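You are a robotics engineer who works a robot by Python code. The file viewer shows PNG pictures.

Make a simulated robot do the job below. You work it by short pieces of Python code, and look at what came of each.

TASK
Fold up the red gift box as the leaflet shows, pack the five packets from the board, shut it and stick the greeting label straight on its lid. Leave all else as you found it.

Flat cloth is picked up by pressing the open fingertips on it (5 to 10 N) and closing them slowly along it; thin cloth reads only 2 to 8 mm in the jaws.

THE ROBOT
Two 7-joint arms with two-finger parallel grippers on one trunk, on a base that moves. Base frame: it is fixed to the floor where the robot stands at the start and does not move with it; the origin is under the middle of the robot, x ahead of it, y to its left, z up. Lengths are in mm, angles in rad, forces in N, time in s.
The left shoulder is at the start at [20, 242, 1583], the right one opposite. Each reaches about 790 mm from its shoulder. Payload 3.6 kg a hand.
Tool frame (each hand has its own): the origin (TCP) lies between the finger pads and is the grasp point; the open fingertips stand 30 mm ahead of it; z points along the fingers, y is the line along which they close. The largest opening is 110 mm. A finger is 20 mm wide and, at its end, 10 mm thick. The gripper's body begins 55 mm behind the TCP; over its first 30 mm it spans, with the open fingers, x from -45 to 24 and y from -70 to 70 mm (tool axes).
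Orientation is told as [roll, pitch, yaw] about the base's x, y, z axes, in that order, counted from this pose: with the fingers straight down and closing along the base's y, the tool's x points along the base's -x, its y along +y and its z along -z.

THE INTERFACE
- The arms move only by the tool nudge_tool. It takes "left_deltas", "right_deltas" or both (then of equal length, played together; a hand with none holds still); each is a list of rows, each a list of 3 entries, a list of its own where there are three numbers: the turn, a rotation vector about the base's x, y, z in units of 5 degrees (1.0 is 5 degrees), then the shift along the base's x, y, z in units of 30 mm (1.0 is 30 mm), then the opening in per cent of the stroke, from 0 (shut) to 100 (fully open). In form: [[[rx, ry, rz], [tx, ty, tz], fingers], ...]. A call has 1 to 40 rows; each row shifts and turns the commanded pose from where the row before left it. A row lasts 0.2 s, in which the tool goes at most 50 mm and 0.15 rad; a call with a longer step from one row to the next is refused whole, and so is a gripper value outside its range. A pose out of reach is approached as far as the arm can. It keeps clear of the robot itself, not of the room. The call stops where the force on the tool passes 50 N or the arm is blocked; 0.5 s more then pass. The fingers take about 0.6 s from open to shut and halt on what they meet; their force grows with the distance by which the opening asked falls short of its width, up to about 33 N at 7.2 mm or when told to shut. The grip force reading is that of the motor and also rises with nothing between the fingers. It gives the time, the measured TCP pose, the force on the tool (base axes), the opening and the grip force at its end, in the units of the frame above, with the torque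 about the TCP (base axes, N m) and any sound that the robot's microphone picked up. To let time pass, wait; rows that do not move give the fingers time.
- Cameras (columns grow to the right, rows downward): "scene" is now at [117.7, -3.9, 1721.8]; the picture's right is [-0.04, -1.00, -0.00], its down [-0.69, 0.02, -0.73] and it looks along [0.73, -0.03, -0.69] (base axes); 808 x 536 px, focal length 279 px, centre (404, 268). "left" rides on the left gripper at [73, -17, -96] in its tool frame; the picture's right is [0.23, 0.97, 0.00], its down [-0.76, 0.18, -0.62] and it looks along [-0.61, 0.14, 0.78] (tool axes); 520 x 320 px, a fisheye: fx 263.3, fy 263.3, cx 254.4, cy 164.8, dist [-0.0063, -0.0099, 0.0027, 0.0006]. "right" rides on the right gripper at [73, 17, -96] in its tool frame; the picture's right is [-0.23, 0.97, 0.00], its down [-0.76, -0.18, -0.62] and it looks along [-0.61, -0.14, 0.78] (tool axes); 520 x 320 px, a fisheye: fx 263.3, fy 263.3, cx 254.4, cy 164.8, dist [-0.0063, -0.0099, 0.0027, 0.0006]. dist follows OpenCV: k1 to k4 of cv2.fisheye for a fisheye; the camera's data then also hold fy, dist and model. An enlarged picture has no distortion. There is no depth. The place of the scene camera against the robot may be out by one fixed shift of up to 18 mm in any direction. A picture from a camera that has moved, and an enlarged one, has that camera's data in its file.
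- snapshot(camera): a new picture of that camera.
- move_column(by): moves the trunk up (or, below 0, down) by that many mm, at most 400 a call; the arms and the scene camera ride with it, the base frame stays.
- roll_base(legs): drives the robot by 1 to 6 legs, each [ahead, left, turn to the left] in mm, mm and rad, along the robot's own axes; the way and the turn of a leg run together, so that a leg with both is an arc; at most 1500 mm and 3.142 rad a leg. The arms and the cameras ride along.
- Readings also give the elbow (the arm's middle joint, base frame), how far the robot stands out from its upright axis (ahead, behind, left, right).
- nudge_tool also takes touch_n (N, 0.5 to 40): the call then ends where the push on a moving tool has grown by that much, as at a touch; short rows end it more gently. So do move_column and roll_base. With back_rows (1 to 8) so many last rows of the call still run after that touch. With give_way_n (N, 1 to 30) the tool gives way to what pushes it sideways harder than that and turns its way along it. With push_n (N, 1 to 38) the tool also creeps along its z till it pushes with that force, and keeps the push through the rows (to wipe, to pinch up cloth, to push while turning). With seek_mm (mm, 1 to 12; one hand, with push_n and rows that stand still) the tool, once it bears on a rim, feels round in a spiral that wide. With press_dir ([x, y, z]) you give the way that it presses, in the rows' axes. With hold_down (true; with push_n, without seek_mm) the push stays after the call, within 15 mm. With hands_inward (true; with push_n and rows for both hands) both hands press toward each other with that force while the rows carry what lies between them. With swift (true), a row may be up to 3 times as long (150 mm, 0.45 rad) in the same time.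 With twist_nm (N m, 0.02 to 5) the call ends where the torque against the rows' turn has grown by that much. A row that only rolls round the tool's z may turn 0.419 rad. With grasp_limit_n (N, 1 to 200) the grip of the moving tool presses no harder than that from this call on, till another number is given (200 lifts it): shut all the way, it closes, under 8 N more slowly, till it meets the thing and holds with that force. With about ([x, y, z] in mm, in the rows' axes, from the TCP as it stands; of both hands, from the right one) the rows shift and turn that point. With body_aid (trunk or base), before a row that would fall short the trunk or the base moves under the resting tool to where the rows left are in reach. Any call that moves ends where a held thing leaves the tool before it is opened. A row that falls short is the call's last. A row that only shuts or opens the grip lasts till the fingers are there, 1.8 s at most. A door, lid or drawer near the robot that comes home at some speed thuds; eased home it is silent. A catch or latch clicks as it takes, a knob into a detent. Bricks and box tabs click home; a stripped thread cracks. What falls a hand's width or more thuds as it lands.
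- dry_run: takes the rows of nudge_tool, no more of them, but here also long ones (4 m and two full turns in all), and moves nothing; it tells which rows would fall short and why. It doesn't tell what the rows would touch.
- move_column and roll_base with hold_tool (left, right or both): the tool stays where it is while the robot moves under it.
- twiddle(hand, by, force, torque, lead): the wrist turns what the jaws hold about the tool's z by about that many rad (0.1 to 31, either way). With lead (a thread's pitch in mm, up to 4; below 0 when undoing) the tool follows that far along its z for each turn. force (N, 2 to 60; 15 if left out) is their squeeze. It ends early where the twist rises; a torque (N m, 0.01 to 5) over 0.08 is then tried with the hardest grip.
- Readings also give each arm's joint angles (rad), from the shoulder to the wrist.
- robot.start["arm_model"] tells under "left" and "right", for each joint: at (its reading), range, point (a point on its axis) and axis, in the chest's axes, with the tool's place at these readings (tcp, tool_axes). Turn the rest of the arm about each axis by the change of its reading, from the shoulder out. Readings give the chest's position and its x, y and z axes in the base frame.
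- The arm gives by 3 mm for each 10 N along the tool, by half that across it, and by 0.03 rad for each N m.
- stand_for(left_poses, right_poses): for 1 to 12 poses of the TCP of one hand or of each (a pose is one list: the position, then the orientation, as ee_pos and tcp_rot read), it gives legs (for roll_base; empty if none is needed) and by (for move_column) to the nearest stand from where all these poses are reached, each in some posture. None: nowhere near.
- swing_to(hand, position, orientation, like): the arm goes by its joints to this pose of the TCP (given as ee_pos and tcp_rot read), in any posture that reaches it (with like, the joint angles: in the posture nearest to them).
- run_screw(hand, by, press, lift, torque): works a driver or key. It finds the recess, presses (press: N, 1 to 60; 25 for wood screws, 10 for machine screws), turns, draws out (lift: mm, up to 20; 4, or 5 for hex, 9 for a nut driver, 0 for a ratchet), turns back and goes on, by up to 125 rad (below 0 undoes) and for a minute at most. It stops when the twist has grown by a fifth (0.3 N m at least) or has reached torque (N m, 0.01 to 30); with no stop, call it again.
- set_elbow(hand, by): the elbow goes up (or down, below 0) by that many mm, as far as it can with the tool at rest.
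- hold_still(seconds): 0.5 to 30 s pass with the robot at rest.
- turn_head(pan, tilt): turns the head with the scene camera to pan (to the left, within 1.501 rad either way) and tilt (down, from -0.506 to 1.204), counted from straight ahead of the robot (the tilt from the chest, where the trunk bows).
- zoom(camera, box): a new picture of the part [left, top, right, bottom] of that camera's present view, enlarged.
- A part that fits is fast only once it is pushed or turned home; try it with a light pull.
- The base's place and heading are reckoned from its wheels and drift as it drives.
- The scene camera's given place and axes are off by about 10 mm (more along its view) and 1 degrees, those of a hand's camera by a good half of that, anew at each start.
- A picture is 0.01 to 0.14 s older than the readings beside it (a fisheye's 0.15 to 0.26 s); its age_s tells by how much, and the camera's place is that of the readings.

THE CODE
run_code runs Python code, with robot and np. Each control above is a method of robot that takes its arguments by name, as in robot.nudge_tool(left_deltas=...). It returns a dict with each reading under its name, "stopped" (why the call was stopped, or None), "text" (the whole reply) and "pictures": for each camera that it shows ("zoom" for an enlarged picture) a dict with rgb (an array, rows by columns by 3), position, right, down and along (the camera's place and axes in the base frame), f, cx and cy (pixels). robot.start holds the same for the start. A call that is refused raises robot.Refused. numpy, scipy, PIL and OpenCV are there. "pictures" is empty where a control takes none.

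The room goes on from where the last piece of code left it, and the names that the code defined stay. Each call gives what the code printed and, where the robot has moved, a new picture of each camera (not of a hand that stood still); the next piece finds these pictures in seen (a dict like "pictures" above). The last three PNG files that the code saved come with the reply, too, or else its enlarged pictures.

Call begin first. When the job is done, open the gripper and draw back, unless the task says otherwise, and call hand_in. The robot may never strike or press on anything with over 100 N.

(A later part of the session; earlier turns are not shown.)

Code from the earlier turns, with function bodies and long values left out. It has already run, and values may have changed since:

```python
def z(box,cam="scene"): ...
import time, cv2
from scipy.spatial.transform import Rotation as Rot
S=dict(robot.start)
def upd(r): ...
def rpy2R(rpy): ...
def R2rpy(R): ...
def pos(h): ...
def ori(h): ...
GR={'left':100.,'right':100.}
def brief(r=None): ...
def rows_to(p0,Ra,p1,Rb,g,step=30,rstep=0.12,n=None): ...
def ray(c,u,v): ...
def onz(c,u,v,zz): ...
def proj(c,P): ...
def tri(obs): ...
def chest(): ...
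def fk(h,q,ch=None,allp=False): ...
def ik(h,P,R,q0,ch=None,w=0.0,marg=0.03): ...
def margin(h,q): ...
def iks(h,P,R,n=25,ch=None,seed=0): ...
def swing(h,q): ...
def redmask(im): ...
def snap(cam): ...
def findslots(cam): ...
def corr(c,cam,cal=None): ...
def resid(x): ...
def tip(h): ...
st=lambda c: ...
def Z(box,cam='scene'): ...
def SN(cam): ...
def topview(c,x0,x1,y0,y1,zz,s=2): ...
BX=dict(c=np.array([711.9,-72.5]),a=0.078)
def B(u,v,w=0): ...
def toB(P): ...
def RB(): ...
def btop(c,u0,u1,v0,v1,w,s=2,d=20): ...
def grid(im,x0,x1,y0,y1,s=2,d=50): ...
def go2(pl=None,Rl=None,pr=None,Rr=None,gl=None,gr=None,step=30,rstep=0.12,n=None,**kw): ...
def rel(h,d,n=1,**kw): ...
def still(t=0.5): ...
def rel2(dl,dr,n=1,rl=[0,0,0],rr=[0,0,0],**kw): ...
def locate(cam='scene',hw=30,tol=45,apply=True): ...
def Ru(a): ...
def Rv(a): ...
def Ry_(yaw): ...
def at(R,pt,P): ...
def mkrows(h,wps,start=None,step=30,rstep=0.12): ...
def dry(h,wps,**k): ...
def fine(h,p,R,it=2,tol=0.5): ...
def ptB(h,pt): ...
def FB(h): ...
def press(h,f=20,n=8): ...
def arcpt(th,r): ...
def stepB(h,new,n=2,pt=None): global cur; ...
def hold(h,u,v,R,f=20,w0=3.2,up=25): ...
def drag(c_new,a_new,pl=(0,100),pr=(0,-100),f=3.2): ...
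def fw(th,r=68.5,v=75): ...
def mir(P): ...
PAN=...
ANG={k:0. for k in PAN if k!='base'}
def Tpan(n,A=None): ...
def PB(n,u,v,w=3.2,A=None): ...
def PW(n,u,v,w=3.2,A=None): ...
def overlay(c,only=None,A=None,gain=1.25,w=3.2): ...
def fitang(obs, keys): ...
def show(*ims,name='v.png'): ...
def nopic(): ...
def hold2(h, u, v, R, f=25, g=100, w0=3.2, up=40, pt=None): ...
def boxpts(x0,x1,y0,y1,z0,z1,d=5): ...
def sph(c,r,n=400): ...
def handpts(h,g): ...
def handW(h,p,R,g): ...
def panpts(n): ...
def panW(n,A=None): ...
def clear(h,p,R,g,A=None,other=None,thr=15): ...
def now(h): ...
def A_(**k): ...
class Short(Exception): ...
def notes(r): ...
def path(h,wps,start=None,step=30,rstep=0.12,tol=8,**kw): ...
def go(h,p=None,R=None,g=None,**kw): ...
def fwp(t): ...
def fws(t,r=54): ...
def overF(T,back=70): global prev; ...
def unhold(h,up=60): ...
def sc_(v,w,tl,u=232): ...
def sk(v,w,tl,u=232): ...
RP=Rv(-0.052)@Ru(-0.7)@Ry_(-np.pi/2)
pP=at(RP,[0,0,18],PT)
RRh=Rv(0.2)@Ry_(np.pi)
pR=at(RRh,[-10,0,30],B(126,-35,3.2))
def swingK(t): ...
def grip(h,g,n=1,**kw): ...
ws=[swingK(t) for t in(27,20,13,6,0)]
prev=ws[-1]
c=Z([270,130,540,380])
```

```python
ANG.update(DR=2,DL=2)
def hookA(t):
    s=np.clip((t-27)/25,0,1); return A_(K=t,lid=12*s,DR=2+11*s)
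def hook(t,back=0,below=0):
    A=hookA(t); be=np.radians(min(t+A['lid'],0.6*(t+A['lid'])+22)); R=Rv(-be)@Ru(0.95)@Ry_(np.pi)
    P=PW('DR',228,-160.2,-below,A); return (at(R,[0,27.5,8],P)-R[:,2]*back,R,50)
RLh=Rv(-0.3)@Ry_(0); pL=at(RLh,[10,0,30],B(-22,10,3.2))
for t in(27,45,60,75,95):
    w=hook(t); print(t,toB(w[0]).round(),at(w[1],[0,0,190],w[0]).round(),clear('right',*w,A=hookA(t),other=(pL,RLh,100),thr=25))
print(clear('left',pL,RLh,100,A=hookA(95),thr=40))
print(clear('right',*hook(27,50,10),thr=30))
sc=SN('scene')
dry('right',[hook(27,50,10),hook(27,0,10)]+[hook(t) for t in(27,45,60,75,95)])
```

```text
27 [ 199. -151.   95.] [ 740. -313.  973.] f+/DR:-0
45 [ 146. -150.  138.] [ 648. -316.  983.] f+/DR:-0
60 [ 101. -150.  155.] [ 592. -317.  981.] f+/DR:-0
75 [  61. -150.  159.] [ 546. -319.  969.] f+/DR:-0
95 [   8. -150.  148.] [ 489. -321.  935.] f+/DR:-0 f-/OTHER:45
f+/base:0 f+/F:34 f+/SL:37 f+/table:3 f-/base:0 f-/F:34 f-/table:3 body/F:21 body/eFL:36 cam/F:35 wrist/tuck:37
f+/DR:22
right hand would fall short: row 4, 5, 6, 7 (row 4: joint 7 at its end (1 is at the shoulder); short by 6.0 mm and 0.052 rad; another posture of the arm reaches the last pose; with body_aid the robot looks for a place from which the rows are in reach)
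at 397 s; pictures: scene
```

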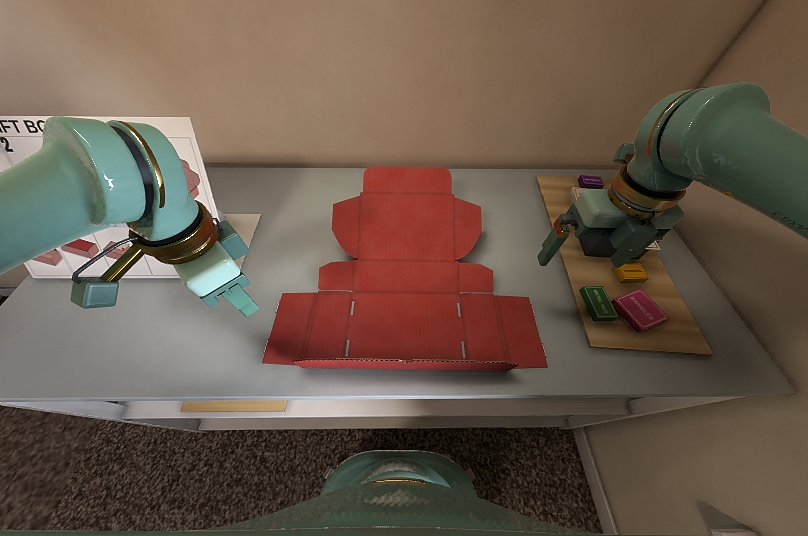

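```python
def hook(t,back=0,below=0):
    A=hookA(t); be=np.radians(min(t+A['lid'],0.55*(t+A['lid'])+20)); R=Rv(-be)@Ru(0.92)@Ry_(0)
    P=PW('DR',228,-160.2,-below,A); return (at(R,[0,-27.5,8],P)-R[:,2]*back,R,50)
for t in(27,45,60,75,95):
    w=hook(t); print(t,toB(w[0]).round(),at(w[1],[0,0,190],w[0]).round(),clear('right',*w,A=hookA(t),other=(pL,RLh,100),thr=40))
print(clear('right',*hook(27,50,10),thr=30))
go('right',B(60,-260,170),Ry_(np.pi/2),g=50)
go('right',B(90,-230,170),Ry_(0))
dry('right',[hook(27,50,10),hook(27,0,10)]+[hook(t) for t in(27,45,60,75,95)])
```

```text
27 [ 199. -150.   95.] [ 738. -309.  977.] f+/lid:30 f+/DR:29 f-/DR:-0
45 [ 147. -149.  139.] [ 651. -311.  994.] f+/lid:37 f+/DR:35 f-/lid:38 f-/DR:-0
60 [ 102. -149.  157.] [ 595. -313.  995.] f+/lid:38 f+/DR:35 f-/lid:38 f-/DR:-0
75 [  62. -149.  162.] [ 547. -314.  985.] f+/lid:36 f+/DR:33 f-/lid:38 f-/DR:-0
95 [   9. -149.  152.] [ 487. -316.  953.] f+/lid:33 f+/DR:30 f+/OTHER:45 f-/lid:38 f-/DR:-1 cam/eFR:20
f-/DR:22
every row is in reach
at 403 s; pictures: scene, right
```

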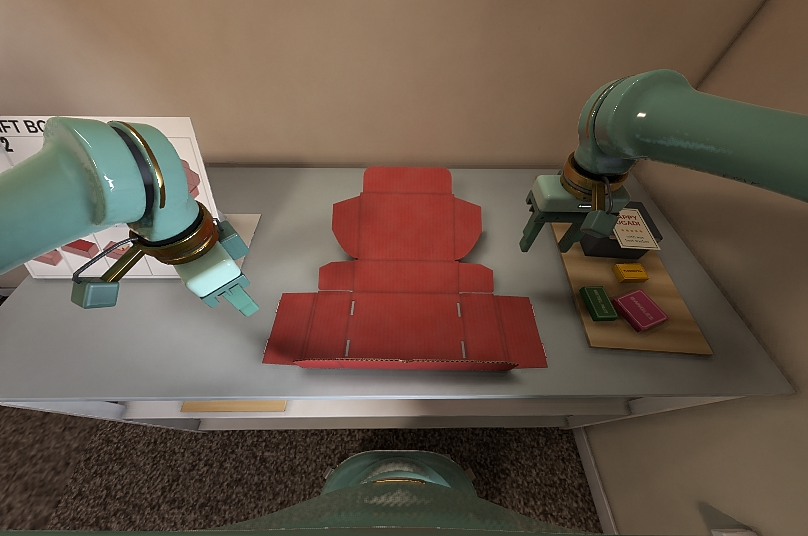

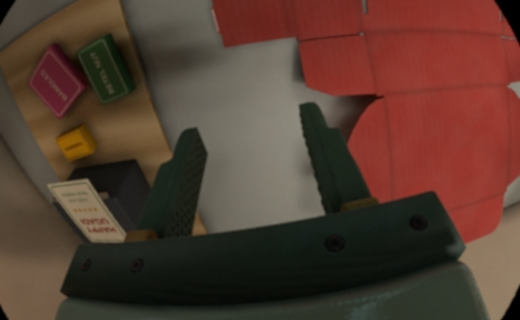

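```python
pL=at(RLh,[10,0,30],B(-22,22,3.2))
go('left',B(-20,200,170),Ry_(0),g=100)
go('left',pL+[0,0,130],RLh,g=100)
hold2('left',-22,22,RLh,f=22,up=80)
path('right',[hook(27,70,10)]); path('right',[hook(27,0,8)],step=12); still()
prev=now('right')
ws=[hook(t) for t in(27,33,40,47,54,60)]; path('right',ws,start=prev,step=8,rstep=0.05); prev=ws[-1]; still()
print(FB('right'),FB('left'),S['right_elbow'])
c=Z([270,110,540,380]); show(overlay(c,A=hookA(60)))
```

```text
STOP stopped in row 6 (left hand): the force on the tool changed by as much as was asked; the c
hold [-19.8  21.2   3. ] [ 0.3  0.3 21.9] [ 0.14 -0.01 -0.21] None
[ 1.4 -1.4  0.5] [ 0.9  1.5 20.9] [395.1, -518.4, 1036.4]
at 423 s; pictures: scene, right, left, v.png
```

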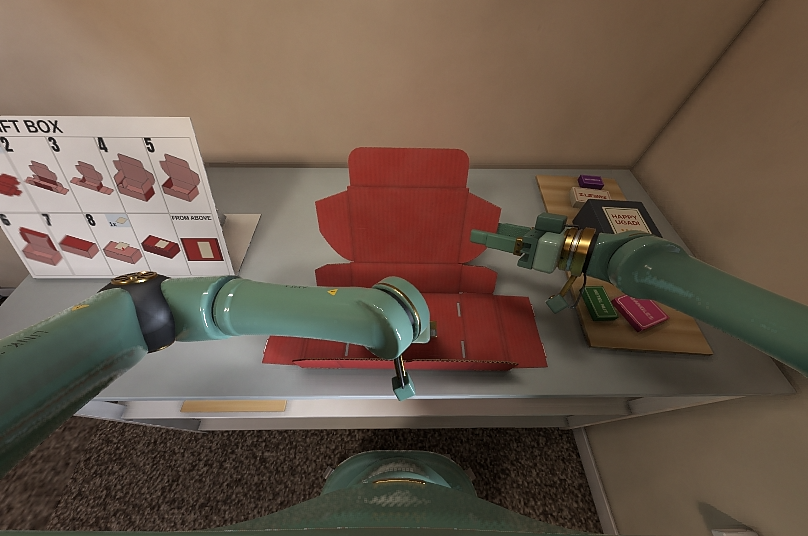

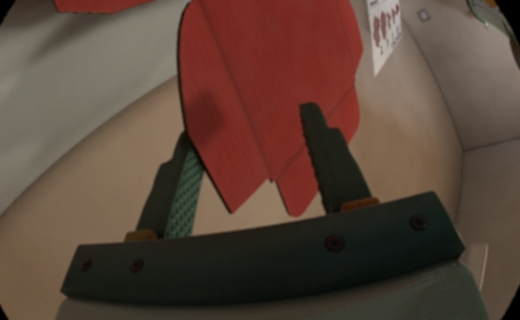

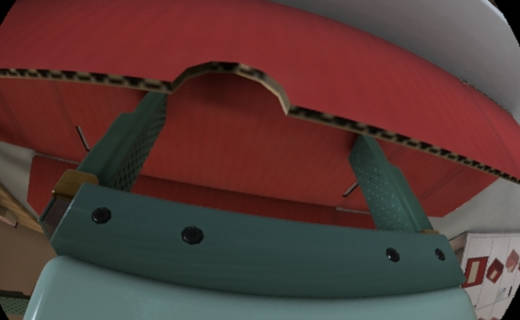

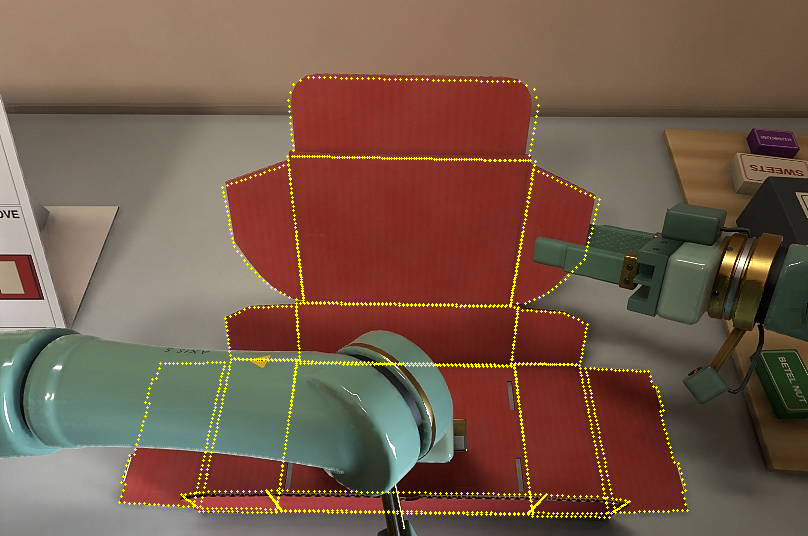

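```python
ws=[hook(t) for t in(67,74,81,88,95)]; path('right',ws,start=prev,step=8,rstep=0.05); prev=ws[-1]; still()
print(FB('right'),FB('left'),S['right_elbow'])
c1=Z([270,90,560,380])
def hookrel(t,back=0):
    A=A_(K=t,lid=0,DR=2); be=np.radians(min(t,0.55*t+20)); R=Rv(-be)@Ru(0.92)@Ry_(0)
    P=PW('DR',228,-160.2,0,A); return (at(R,[0,-27.5,8],P)-R[:,2]*back,R,50)
ws=[hookrel(t) for t in(92,80,70,60,52)]; path('right',ws,start=prev,step=10,rstep=0.06); still()
c2=Z([270,90,560,380])
show(overlay(c1,A=hookA(95)),overlay(c2,A=A_(K=57)))
```

```text
[ 1.1 -1.3  1.2] [-0.3  1.2 20.3] [326.4, -540.0, 1042.1]
at 431 s; pictures: scene, right, v.png
```

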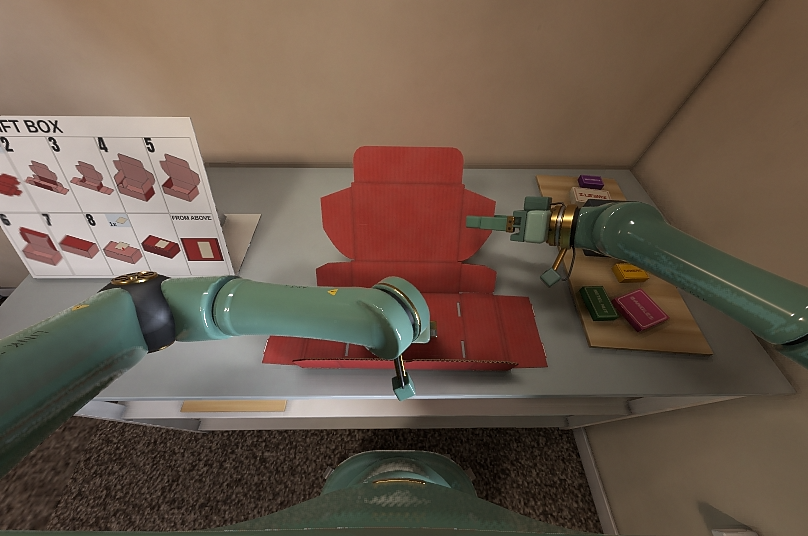

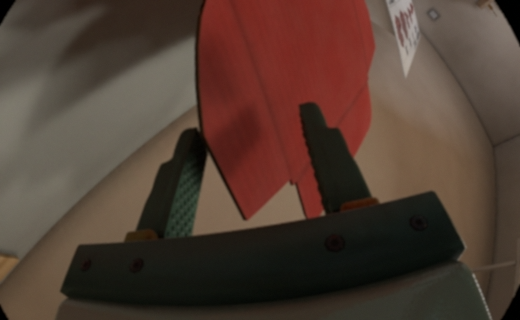

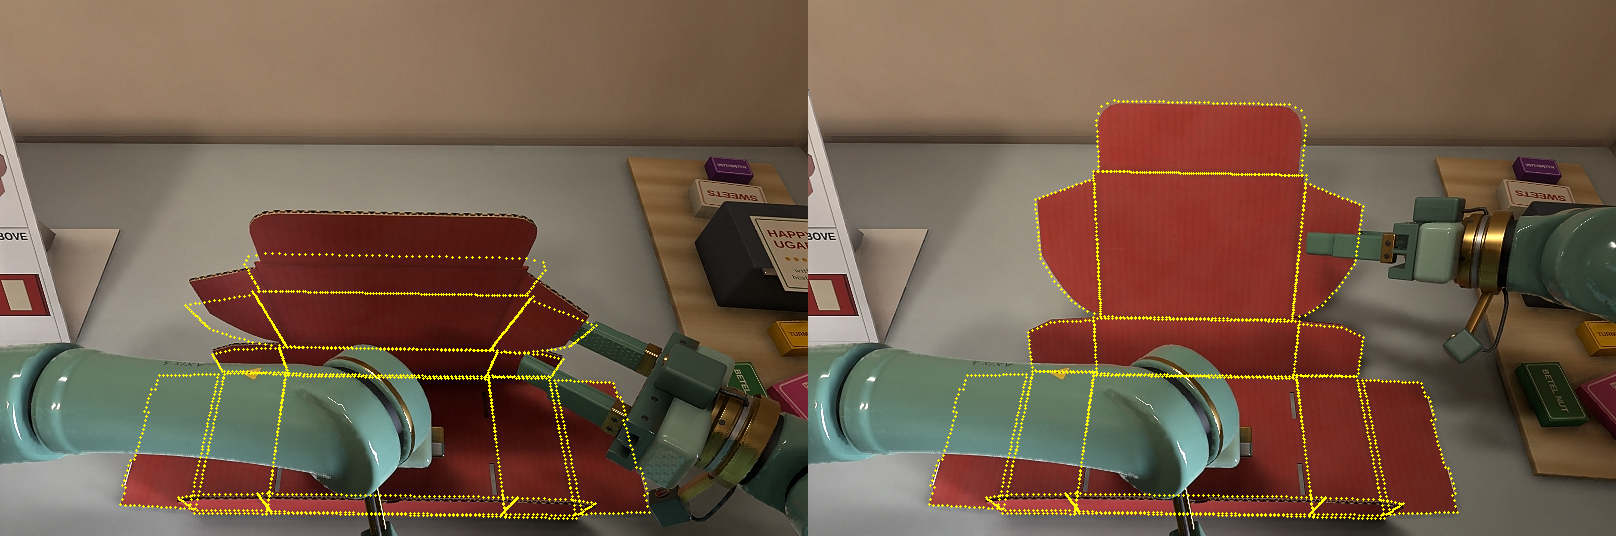

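```python
ANG['K']=57
def Rpan(n,A=None): return RB()@Tpan(n,A)[0]
def earK(t,back=0,al=0.72,g=0):
    A=A_(K=t); zt=np.array([-np.sin(al),np.cos(al),0]); xt=np.array([-np.cos(al),-np.sin(al),0]); R=Rpan('K',A)@np.c_[xt,np.cross(zt,xt),zt]
    return (at(R,[0,0,12],PW('K',113,-158,1.6,A))-R[:,2]*back,R,g)
for t in(57,75,90,110,132):
    w=earK(t); print(t,toB(w[0]).round(),at(w[1],[0,0,190],w[0]).round(),clear('right',*w,A=A_(K=t),thr=35))
print(clear('right',*earK(57,0,g=30),thr=25))
path('right',[hookrel(52,70)],step=15)
dry('right',[earK(57,70),earK(57)]+[earK(t) for t in(75,90,110,132)])
print(S['right_joint angles'])
```

```text
57 [ 100. -167.   39.] [ 760. -317.  924.] f+/K:26 f+/eKR:-2 f+/SR:15 f+/PR:33 f+/table:16 f-/K:26 f-/eKR:-2 f-/SR:15 f-/PR:33 f-/table:11 body/DR:23 body/table:16 cam/table:19
75 [  88. -167.   45.] [ 712. -319.  945.] f+/K:26 f+/eKR:-2 f+/SR:16 f+/PR:32 f+/table:19 f-/K:26 f-/eKR:-2 f-/SR:16 f-/PR:32 f-/table:16 body/DR:23 cam/table:23
90 [  76. -167.   47.] [ 668. -320.  951.] f+/K:26 f+/eKR:-2 f+/SR:16 f+/PR:32 f+/table:19 f-/K:26 f-/eKR:-2 f-/SR:16 f-/PR:32 f-/table:19 body/DR:23 cam/table:25
110 [  61. -167.   44.] [ 610. -322.  941.] f+/base:35 f+/K:26 f+/eKR:-2 f+/SR:12 f+/PR:27 f+/IR:30 f+/table:15 f-/K:26 f-/eKR:-2 f-/SR:15 f-/PR:31 f-/IR:35 f-/table:18 body/IR:34 body/DR:23 cam/IR:34 cam/table:10
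132 [  46. -167.   35.] [ 554. -324.  908.] f+/base:28 f+/K:26 f+/eKR:-2 f+/SR:5 f+/PR:17 f+/IR:20 f+/table:8 f-/base:33 f-/K:26 f-/eKR:-2 f-/SR:12 f-/PR:26 f-/IR:29 f-/table:15 body/eFR:19 body/SR:26 body/PR:22 body/IR:-1 body/DR:23 body/table:2 cam/IR:21 cam/table:-7
f+/eKR:15 f+/SR:22 f-/eKR:15 f-/SR:21 f-/table:2 body/DR:23 body/table:16 cam/table:19
every row is in reach
[0.744, 1.155, -0.867, 1.927, 2.129, -0.572, -0.164]
at 433 s; pictures: scene, right
```

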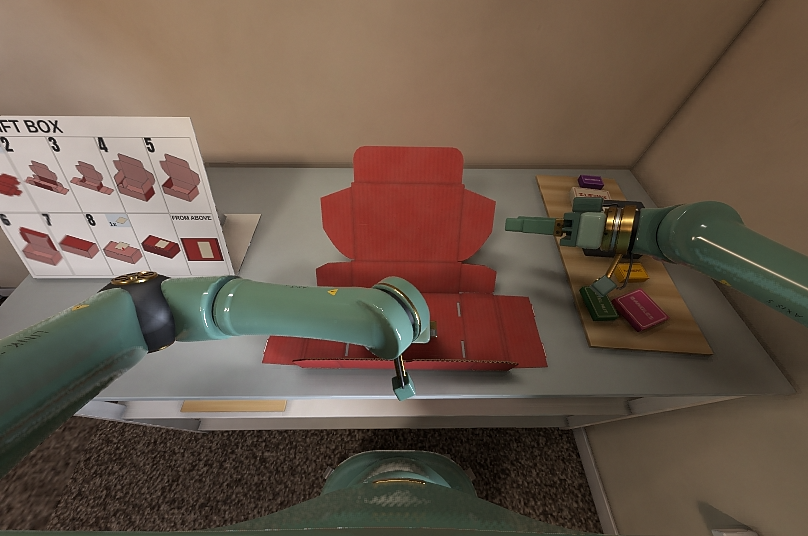

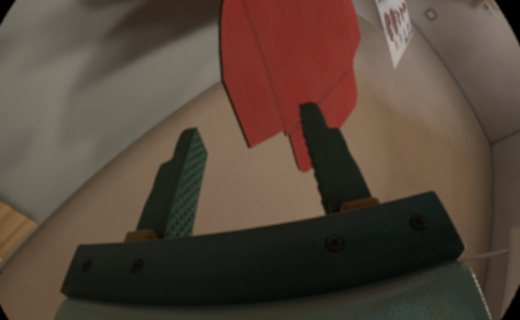

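```python
def earK(t,back=0,al=0.72,g=0,up=113,vp=-158,flip=1):
    A=A_(K=t); zt=np.array([-np.sin(al),np.cos(al),0]); xt=flip*np.array([-np.cos(al),-np.sin(al),0]); R=Rpan('K',A)@np.c_[xt,np.cross(zt,xt),zt]
    return (at(R,[0,0,18],PW('K',up,vp,1.6,A))-R[:,2]*back,R,g)
for al,up,vp in[(0.85,120,-160),(0.95,120,-163),(0.85,122,-163),(1.0,118,-166),(0.9,118,-162)]:
    print(al,up,vp,'|',clear('right',*earK(57,0,al,30,up,vp),thr=22),'|',clear('right',*earK(133,0,al,0,up,vp),thr=22))
```

```text
0.85 120 -160 | f+/eKR:15 f-/eKR:15 f-/table:11 body/DR:13 | f+/SR:12 f+/PR:21 f+/table:16 f-/SR:19 body/eFR:8 body/IR:11 body/table:15 cam/table:14
0.95 120 -163 | f+/eKR:15 f-/eKR:15 f-/table:11 body/DR:8 | f+/SR:12 f+/PR:21 f+/table:16 f-/SR:19 body/eFR:6 body/IR:16 body/table:19
0.85 122 -163 | f+/eKR:15 f-/eKR:15 f-/table:13 body/DR:16 | f+/SR:14 f+/PR:21 f+/table:17 f-/SR:21 body/eFR:8 body/IR:13 body/table:16 cam/table:15
1.0 118 -166 | f+/eKR:15 f-/eKR:15 f-/table:9 body/DR:8 | f+/SR:11 f+/PR:17 f+/IR:21 f+/table:14 f-/eKR:22 f-/SR:18 f-/table:21 body/eFR:6 body/IR:17 body/table:20
0.9 118 -162 | f+/eKR:15 f-/eKR:15 f-/table:9 body/DR:12 | f+/SR:11 f+/PR:19 f+/table:14 f-/eKR:22 f-/SR:18 f-/table:21 body/eFR:8 body/IR:12 body/table:15 cam/table:18
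at 433 s; pictures: none, as the robot has not moved
```

```python
eK=lambda t,back=0,g=0: earK(t,back,0.85,g,121,-163)
dry('right',[eK(57,60),eK(57)]+[eK(t) for t in(75,90,110,132)])
path('right',[eK(57,75,28)]); path('right',[eK(57,0,28)],step=10); fine('right',*eK(57)[:2])
c1=Z([440,200,600,330])
grip('right',8); grip('right',0,2); print(S['right_opening'],FB('right'))
unhold('left',110)
go('left',B(-30,260,170),Ry_(-0.8))
prev=now('right')
for ts in([62,70,80,90],[100,110]):
    ws=[eK(t) for t in ts]; path('right',ws,start=prev,step=5,rstep=0.05); prev=ws[-1]; still()
    print(ts[-1],(pos('right')-prev[0]).round(1),FB('right'),S['right_moment'])
c2=Z([250,120,580,390]); show(overlay(c1),overlay(c2,A=A_(K=110)))
```

```text
every row is in reach
2.1 [0.7 0.5 0.4]
90 [-1.4 -0.6  0.7] [-0.1 -0.8  1.9] [-0.04, 0.15, -0.01]
110 [ 0.1 -1.5  0.3] [1.7 0.5 2.2] [0.13, 0.08, -0.1]
at 450 s; pictures: scene, right, left, v.png
```

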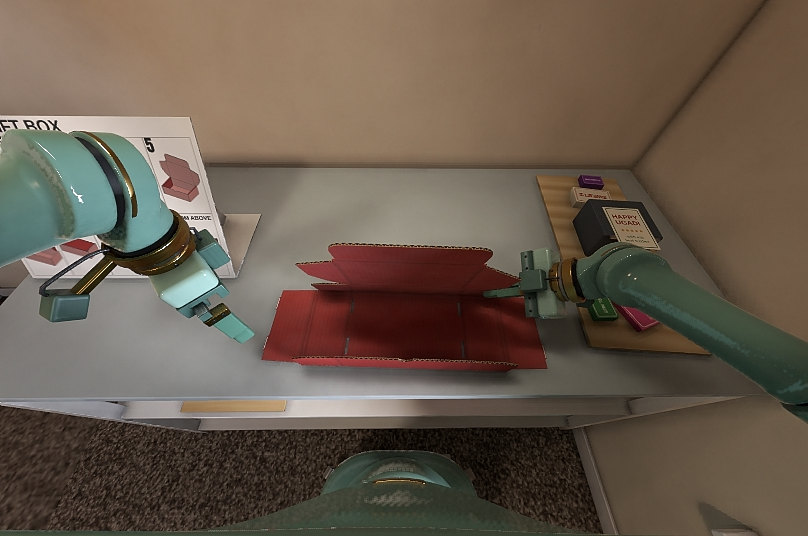

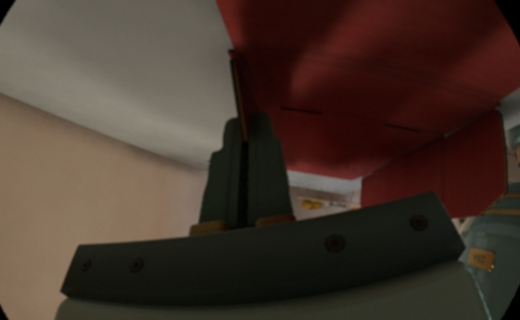

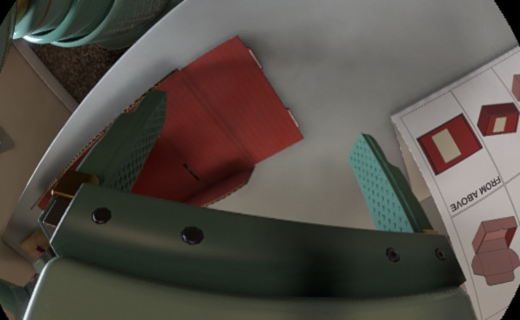

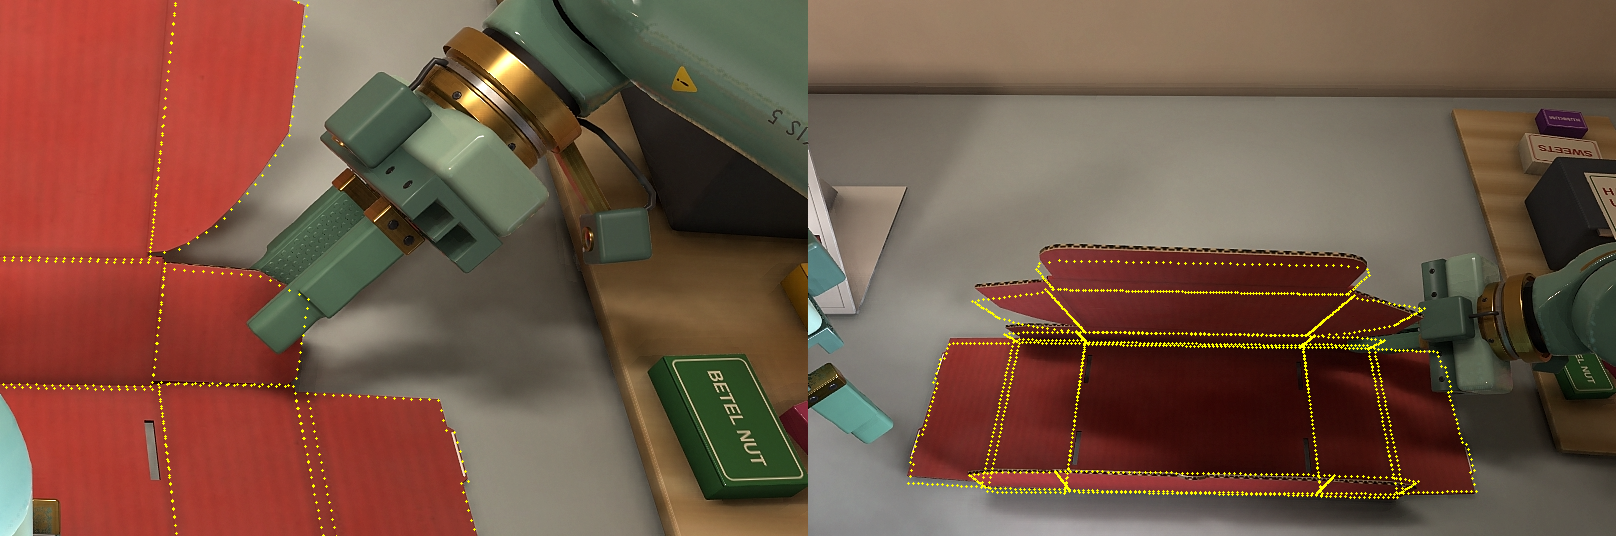

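```python
ws=[eK(t) for t in(118,125,131)]; path('right',ws,start=prev,step=5,rstep=0.05); prev=ws[-1]; still()
print((pos('right')-prev[0]).round(1),FB('right'),S['right_moment'])
c1=Z([250,160,580,430])
ws=[eK(t) for t in(120,108,96,84)]; path('right',ws,start=prev,step=6,rstep=0.06); prev=ws[-1]; still(); print(FB('right'),S['right_moment'])
grip('right',30,2); still(1)
locate()
c2=Z([250,120,580,390]); show(overlay(c1,A=A_(K=131)),overlay(c2,A=A_(K=84)))
```

```text
[-0.2 -1.4  1.6] [0.7 1.5 3.6] [-0.04, 0.07, -0.08]
[-1.2 -0.7  3.4] [0.09, 0.06, 0.14]
[('LF', [532.5, 88.7]), ('LB', [613.2, 92.8]), ('RF', [543.4, -123.8]), ('RB', [624.4, -119.8])]
box [578.4 -15.5] 0.0518 res [0.3 0.4 0.5 0.3]
at 460 s; pictures: scene, right, v.png
```

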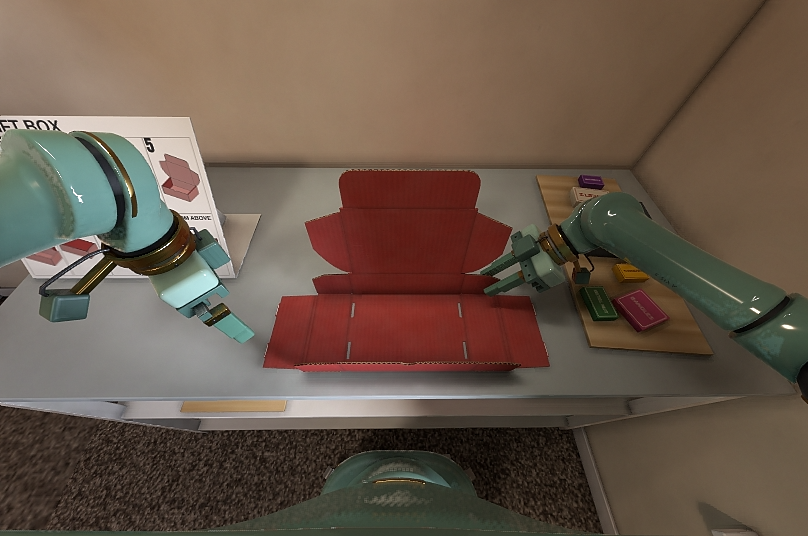

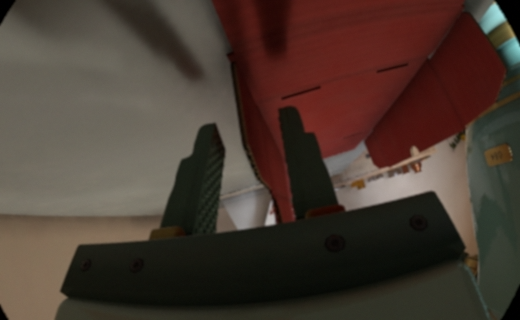

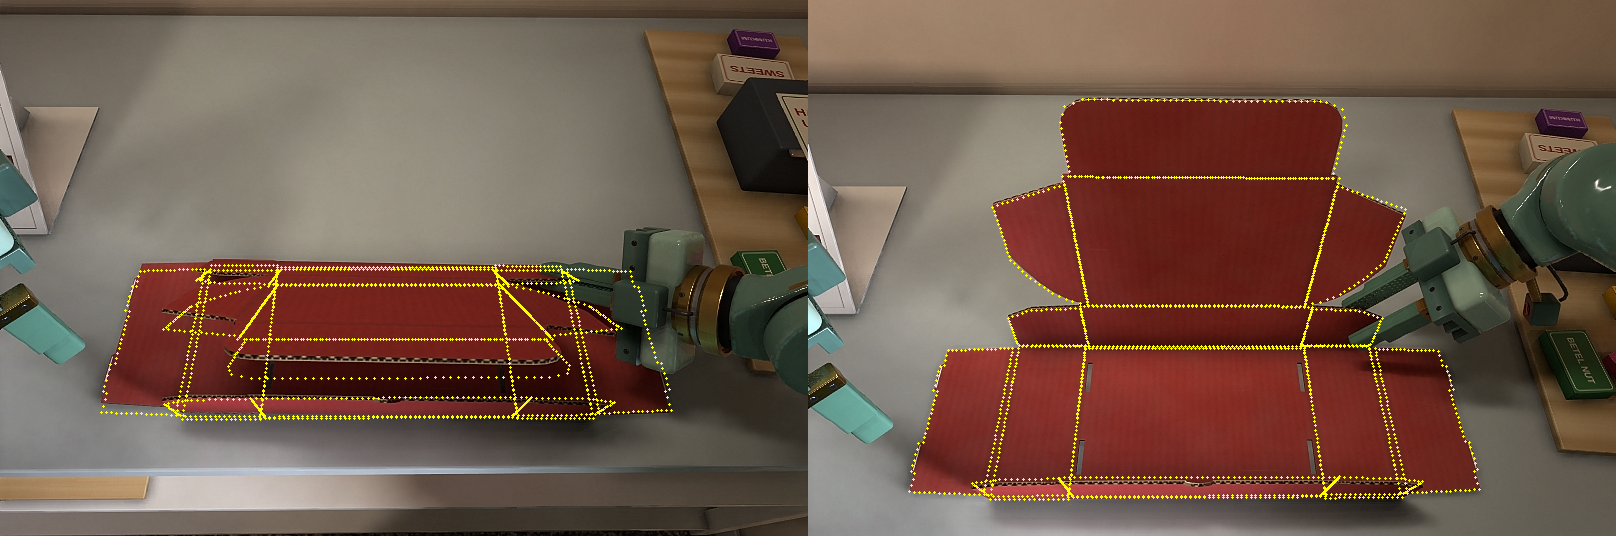

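```python
ANG['K']=83.5
print(clear('right',*eK(136),A=A_(K=133),thr=15))
path('right',[eK(83.5,0,30)],step=5); fine('right',*eK(83.5)[:2])
grip('right',8); grip('right',0,2); prev=now('right')
ws=[eK(t) for t in(90,100,110,120,128,136)]; path('right',ws,start=prev,step=5,rstep=0.05); prev=ws[-1]; still()
print((pos('right')-prev[0]).round(1),FB('right'),S['right_moment'])
ws=[eK(t) for t in(125,112,100,88)]; path('right',ws,start=prev,step=6,rstep=0.06); prev=ws[-1]; still(); print(FB('right'),S['right_moment'])
grip('right',30,2); still(1)
locate()
c2=Z([270,140,560,390]); show(overlay(c2,A=A_(K=87)))
```

```text
f+/eKR:0 f+/SR:12 f+/table:15 f-/eKR:-1 body/eFR:5 body/IR:6 body/table:10 cam/table:11
[-1.3 -0.6  1.1] [ 2.  -0.   5.7] [-0.06, 0.14, -0.04]
[-1.  -1.2  4.1] [0.09, 0.02, 0.04]
[('LF', [520.4, 83.5]), ('LB', [600.8, 91.3]), ('RF', [541.2, -128.4]), ('RB', [621.9, -120.6])]
box [571.1 -18.6] 0.0983 res [0.3 0.4 0.4 0.3]
at 475 s; pictures: scene, right, v.png
```

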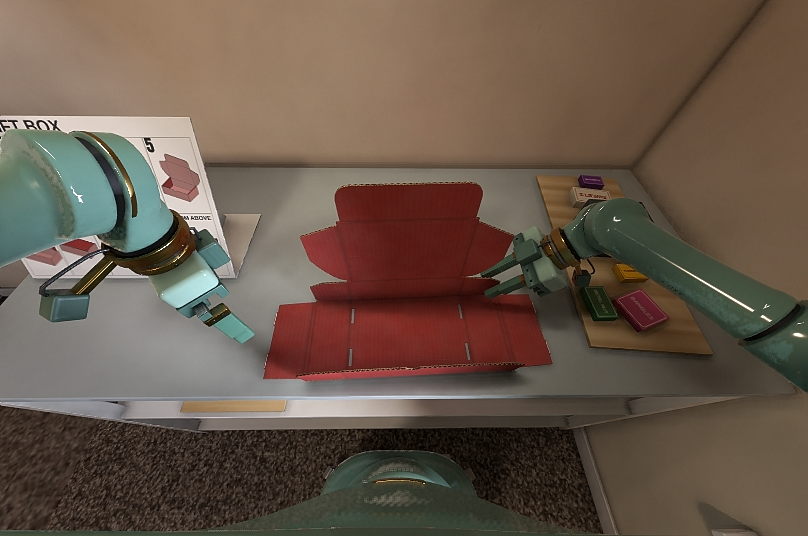

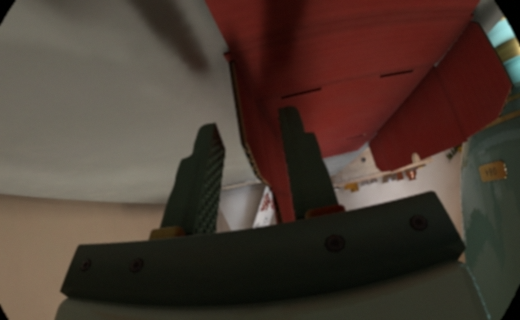

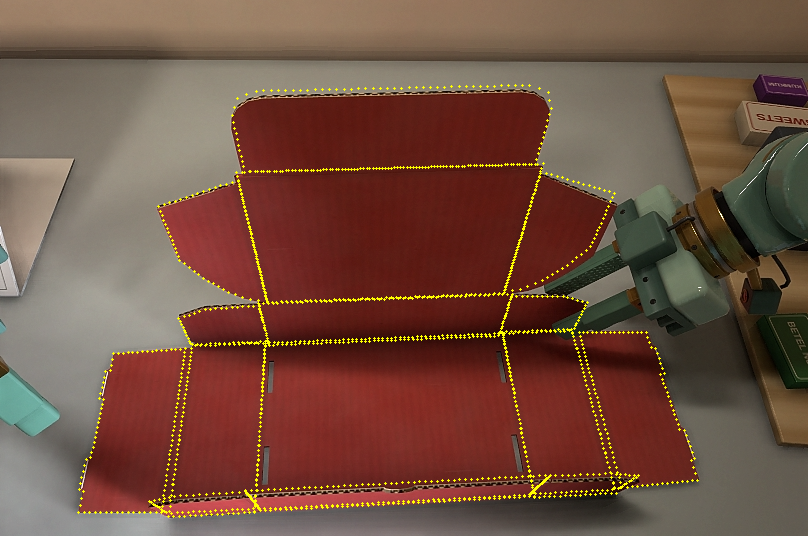

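```python
ANG.update(K=87,lid=1,tuck=3,DR=4,F=85)
def contact(h,n,A,R,g,u,v,pt=(0,0,30),side=-1,parts=('f+','f-'),gap=0):
    p=at(R,pt,PW(n,u,v,1.6,A)); Rn=Rpan(n,A); o=PW(n,0,0,1.6,A)
    H=handW(h,p,R,g); Q=(np.vstack([H[k] for k in parts])-o)@Rn
    poly=np.array(PAN[n][2],np.float32)
    ins=np.array([cv2.pointPolygonTest(poly,(float(a),float(b)),True)>=-1 for a,b,_ in Q])
    d=(side*Q[ins,2]).min()
    return (p+Rn[:,2]*side*(1.6+gap-d),R,g)
def earpush(h,which,phi,r=56,hh=26):
    s=1 if h=='left' else -1; n='e'+which+('L' if s>0 else 'R'); A=A_(**{n:phi})
    if which=='K':
        lean=np.interp(phi,[0,40,90,135],[0.82,0.8,0.6,0.45]); fw=np.interp(phi,[0,50,135],[0,0.05,0.3])
        R=Rv(-fw)@Ru(-s*lean)@Ry_(0); u=76+hh
    else:
        R=Ru(-s*0.25)@Ry_(-s*np.pi/2); u=-76-hh
    return contact(h,n,A,R,0,u,s*(110+r)),A
RHl=Ru(-0.3)@Ry_(-np.pi/2); pHl=at(RHl,[10,0,30],B(-6,62,3.2))
print('holder',clear('left',pHl,RHl,70,thr=20))
for which in'KF':
    for phi in(-12,0,20,45,70,90,110,135):
        w,A=earpush('right',which,phi)
        if which=='F': A['eKR']=90
        print(which,phi,toB(w[0]).round(),clear('right',*w,A=A,other=(pHl,RHl,70),thr=14))
```

```text
holder f+/base:1 f+/table:3 f-/base:1 f-/F:16 f-/table:3 body/F:11 body/K:17 body/lid:14 body/eFL:16 body/DL:14
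K -12 [ 105. -183.   47.] f+/eKR:0 f-/eKR:0
K 0 [  90. -188.   47.] f+/eKR:0 f-/eKR:1
K 20 [  71. -189.   49.] f+/eKR:1 f-/eKR:3
K 45 [  47. -181.   50.] f+/eKR:1 f-/eKR:6 body/DR:8
K 70 [  27. -160.   53.] f+/eKR:0 f-/eKR:8 body/DR:13
K 90 [  17. -137.   55.] f+/eKR:0 f-/eKR:8
K 110 [  15. -118.   56.] f+/eKR:0 f-/eKR:8
K 135 [ 20. -93.  56.] f+/eKR:0 f-/eKR:6
F -12 [-112. -167.   54.] f-/eFR:0
F 0 [ -99. -173.   55.] f-/eFR:0
F 20 [ -78. -177.   57.] f-/eFR:0
F 45 [ -51. -169.   59.] f+/eFR:9 f-/eFR:0
F 70 [ -31. -150.   61.] f+/eFR:4 f-/eFR:1
F 90 [ -22. -129.   61.] f+/eFR:0 f-/eFR:0 f-/eKR:13
F 110 [ -21. -111.   62.] f+/eFR:0 f-/eFR:4 f-/eKR:10
F 135 [-28. -89.  61.] f+/eFR:1 f-/eFR:7
at 475 s; pictures: none, as the robot has not moved
```

```python
def earpush(h,which,phi,r=56,hh=26):
    s=1 if h=='left' else -1; n='e'+which+('L' if s>0 else 'R'); A=A_(**{n:phi})
    if which=='K':
        lean=np.interp(phi,[0,50,90,135],[0.88,0.9,0.72,0.5]); fw=np.interp(phi,[0,30,135],[0,0.05,0.33])
        R=Rv(-fw)@Ru(-s*lean)@Ry_(0); u=76+hh
    else:
        R=Ru(-s*0.25)@Ry_(-s*np.pi/2); u=-76-hh
    return contact(h,n,A,R,0,u,s*(110+r)),A
go('right',pos('right')-ori('right')[:,2]*70,step=15)
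RHl=Ru(-0.12)@Ry_(-np.pi/2); pHl=at(RHl,[10,0,30],B(-10,62,3.2))
print('holder',clear('left',pHl,RHl,62,thr=25))
go('left',B(-20,200,170),Ry_(-np.pi/2),g=62)
go('left',pHl+[0,0,100],RHl)
hold2('left',-10,62,RHl,f=16,g=62,up=70)
w,A=earpush('right','K',-16)
pre=(w[0]+RB()@[0,-60,50],w[1],0)
# check the turn of the hand
for s in np.linspace(0,1,5):
    Rm=Rot.from_rotvec(Rot.from_matrix(pre[1]@ori('right').T).as_rotvec()*s).as_matrix()@ori('right'); pm=pos('right')+(pre[0]-pos('right'))*s
    print(s,clear('right',pm,Rm,0,thr=25))
dry('right',[pre,w]+[earpush('right','K',p)[0] for p in(20,60,100,132)])
```

```text
holder f+/base:1 f+/table:3 f-/base:1 f-/F:16 f-/table:3 body/F:16 body/K:24 body/lid:19 body/DL:23
STOP stopped in row 5 (left hand): the force on the tool changed by as much as was asked; the c
hold [-9.4 61.6  3. ] [-2.8  1.9 15. ] [0.17 0.05 0.04] None
0.0 
0.25 
0.5 
0.75 
1.0 
every row is in reach
at 486 s; pictures: scene, right, left
```

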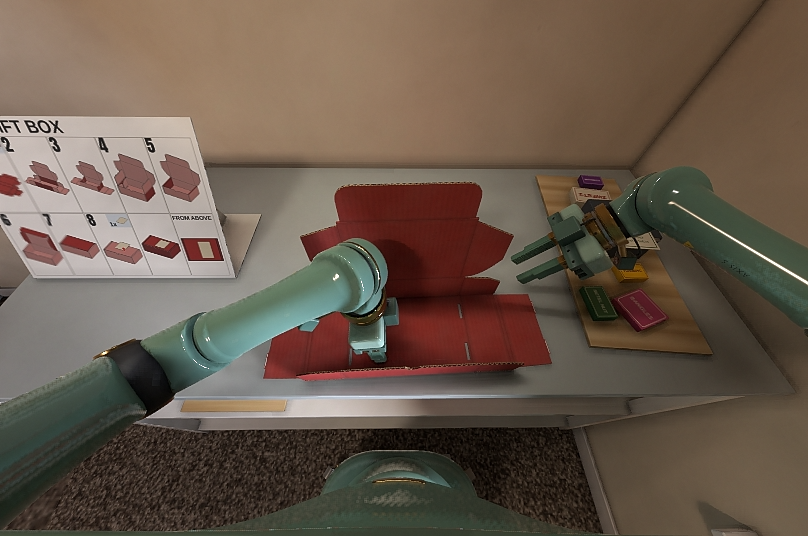

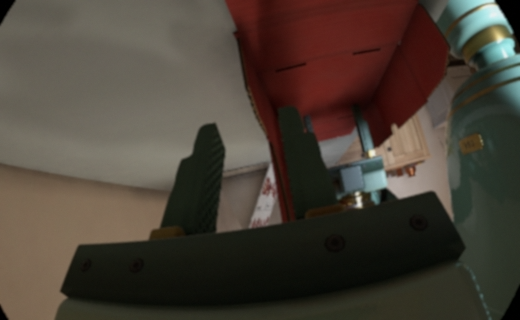

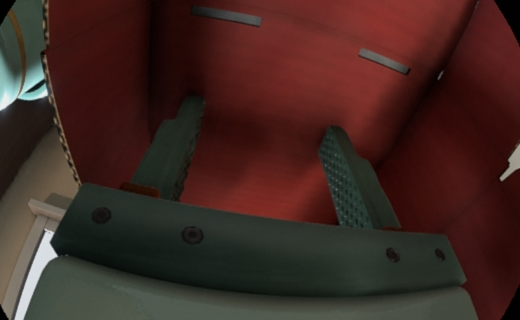

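```python
def foldear(h,which,T,start=-14,back=65,box=None,approach=True):
    s=1 if h=='left' else -1; n='e'+which+('L' if s>0 else 'R')
    if approach:
        w,A=earpush(h,which,start)
        pre=(w[0]+RB()@([0,s*60,50] if which=='K' else [0,0,75]),w[1],0)
        path(h,[pre]); path(h,[w],step=12); still()
    prev=now(h)
    ws=[earpush(h,which,p)[0] for p in list(range(int(start)+14,T,12))+[T]]
    path(h,ws,start=prev,step=7,rstep=0.06); still(); print(n,T,(pos(h)-ws[-1][0]).round(1),FB(h))
    cam1=Z([60,0,400,200],h)
    ws2=[earpush(h,which,p)[0] for p in list(range(T-14,back,-14))+[back]]
    path(h,ws2,start=ws[-1],step=8,rstep=0.06); still()
    return cam1
cam1=foldear('right','K',132)
c=Z([400,240,560,390]); ANG['eKR']=88
show(overlay(cam1,['eKR','K'],A=A_(eKR=132)),overlay(c,['eKR','eFR','F','base']))
```

```text
eKR 132 [ 0.1 -0.5 -0.9] [ 0.6 -1.4 -0.7]
at 501 s; pictures: scene, right, v.png
```

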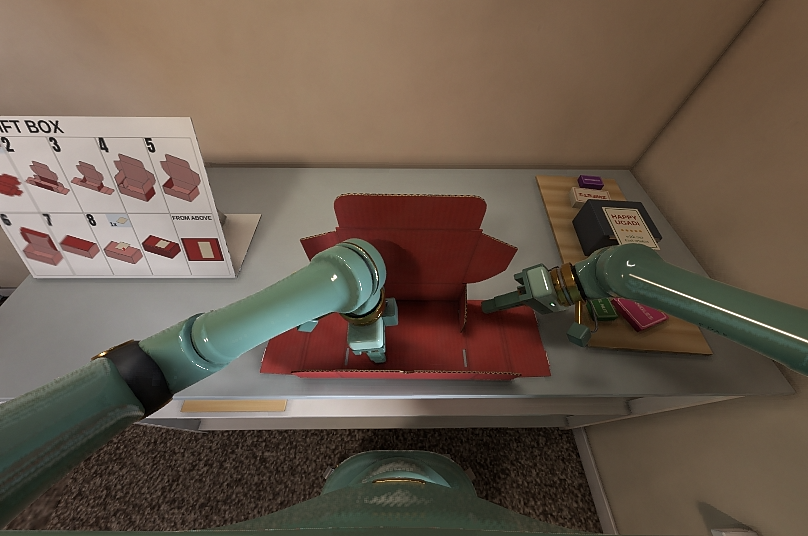

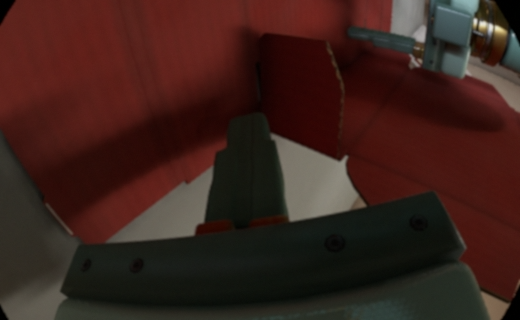

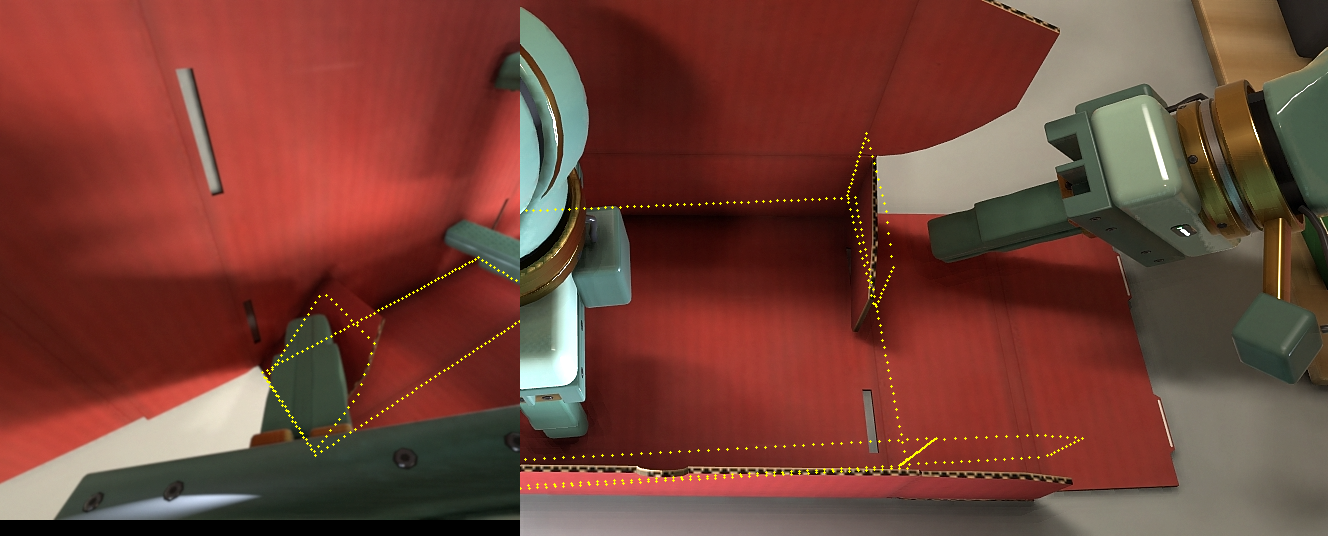

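```python
go('right',pos('right')+RB()@[-10,-70,50],step=20)
go('right',B(-20,-260,170),Ry_(0.8))
unhold('left',110)
go('left',B(-30,260,170),Ry_(-0.8))
BX['a']=0.03; BX['c']=np.array([568.,-18])
locate()
c=Z([270,170,560,400]); show(overlay(c))
```

```text
[('LF', [520.9, 89.9]), ('LB', [601.4, 92.9]), ('RF', [528.7, -122.7])]
box [565.1 -15. ] 0.0367 res [0.3 0.3 0.6]
at 509 s; pictures: scene, right, left, v.png
```

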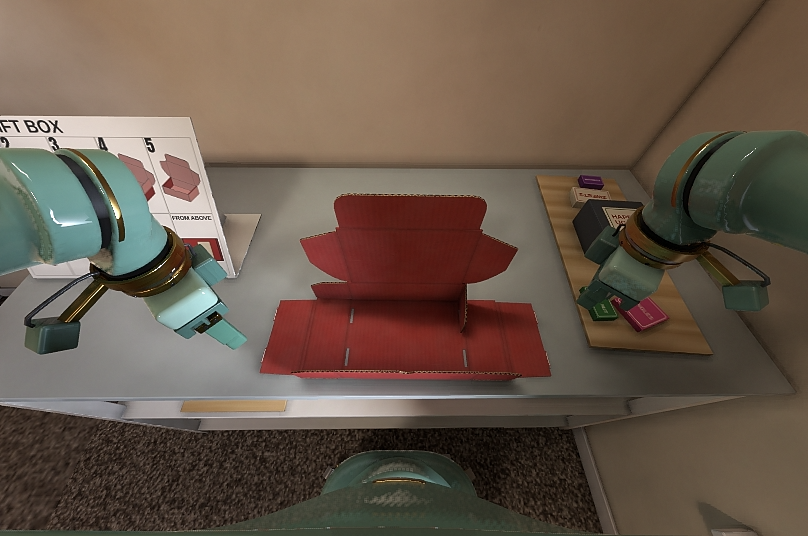

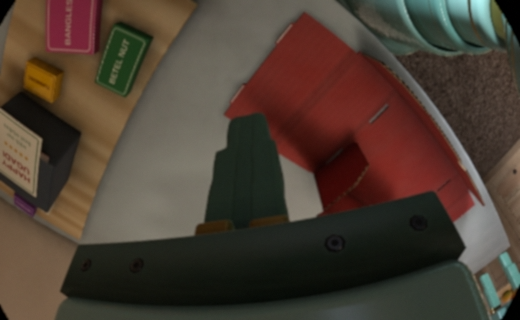

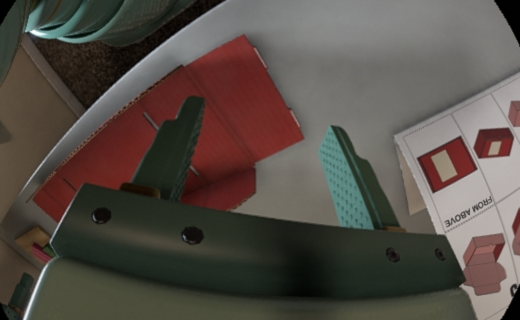

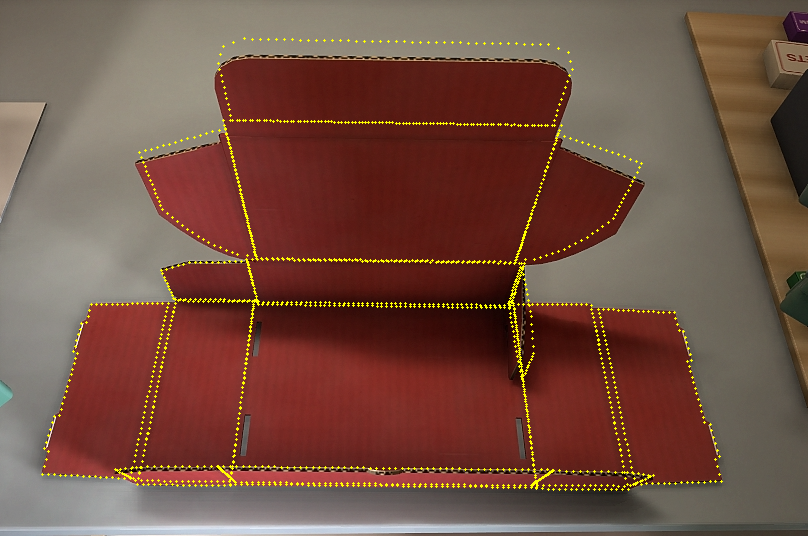

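```python
fitang([(c,'eKL',(126.8,181.6),(163,271)),(c,'K',(144.5,110),(247,262)),(c,'K',(144.5,-110),(525,266)),(c,'lid',(295,102.3),(220,137)),(c,'lid',(295,-102.3),(562,140)),(c,'tuck',(357,0),(395,60)),(c,'F',(-143.5,110),(218,468)),(c,'F',(-143.5,-110),(553,472)),(c,'eKR',(84,-181.6),(511,379)),(c,'DL',(267.4,160.2),(137,163)),(c,'DR',(267.4,-160.2),(643,184))],['K','lid','tuck','F','eKR','DL','DR'])
c1=Z([170,110,290,230],'left'); c2=Z([300,265,370,320]); c3=Z([290,110,400,220],'right')
show(overlay(c1,['eKL','SL']),c2['rgb'][:520],np.clip(c3['rgb']*1.8,0,255).astype(np.uint8))
```

```text
{'K': np.float64(88.9), 'lid': np.float64(3.1), 'tuck': np.float64(0.7), 'F': np.float64(83.8), 'eKR': np.float64(94.9), 'DL': np.float64(-0.0), 'DR': np.float64(10.2)} [2.  0.9 0.5 1.1 1.3 0.9 0.8 0.4 0.1 0.8 1.5]
at 509 s; pictures: v.png
```

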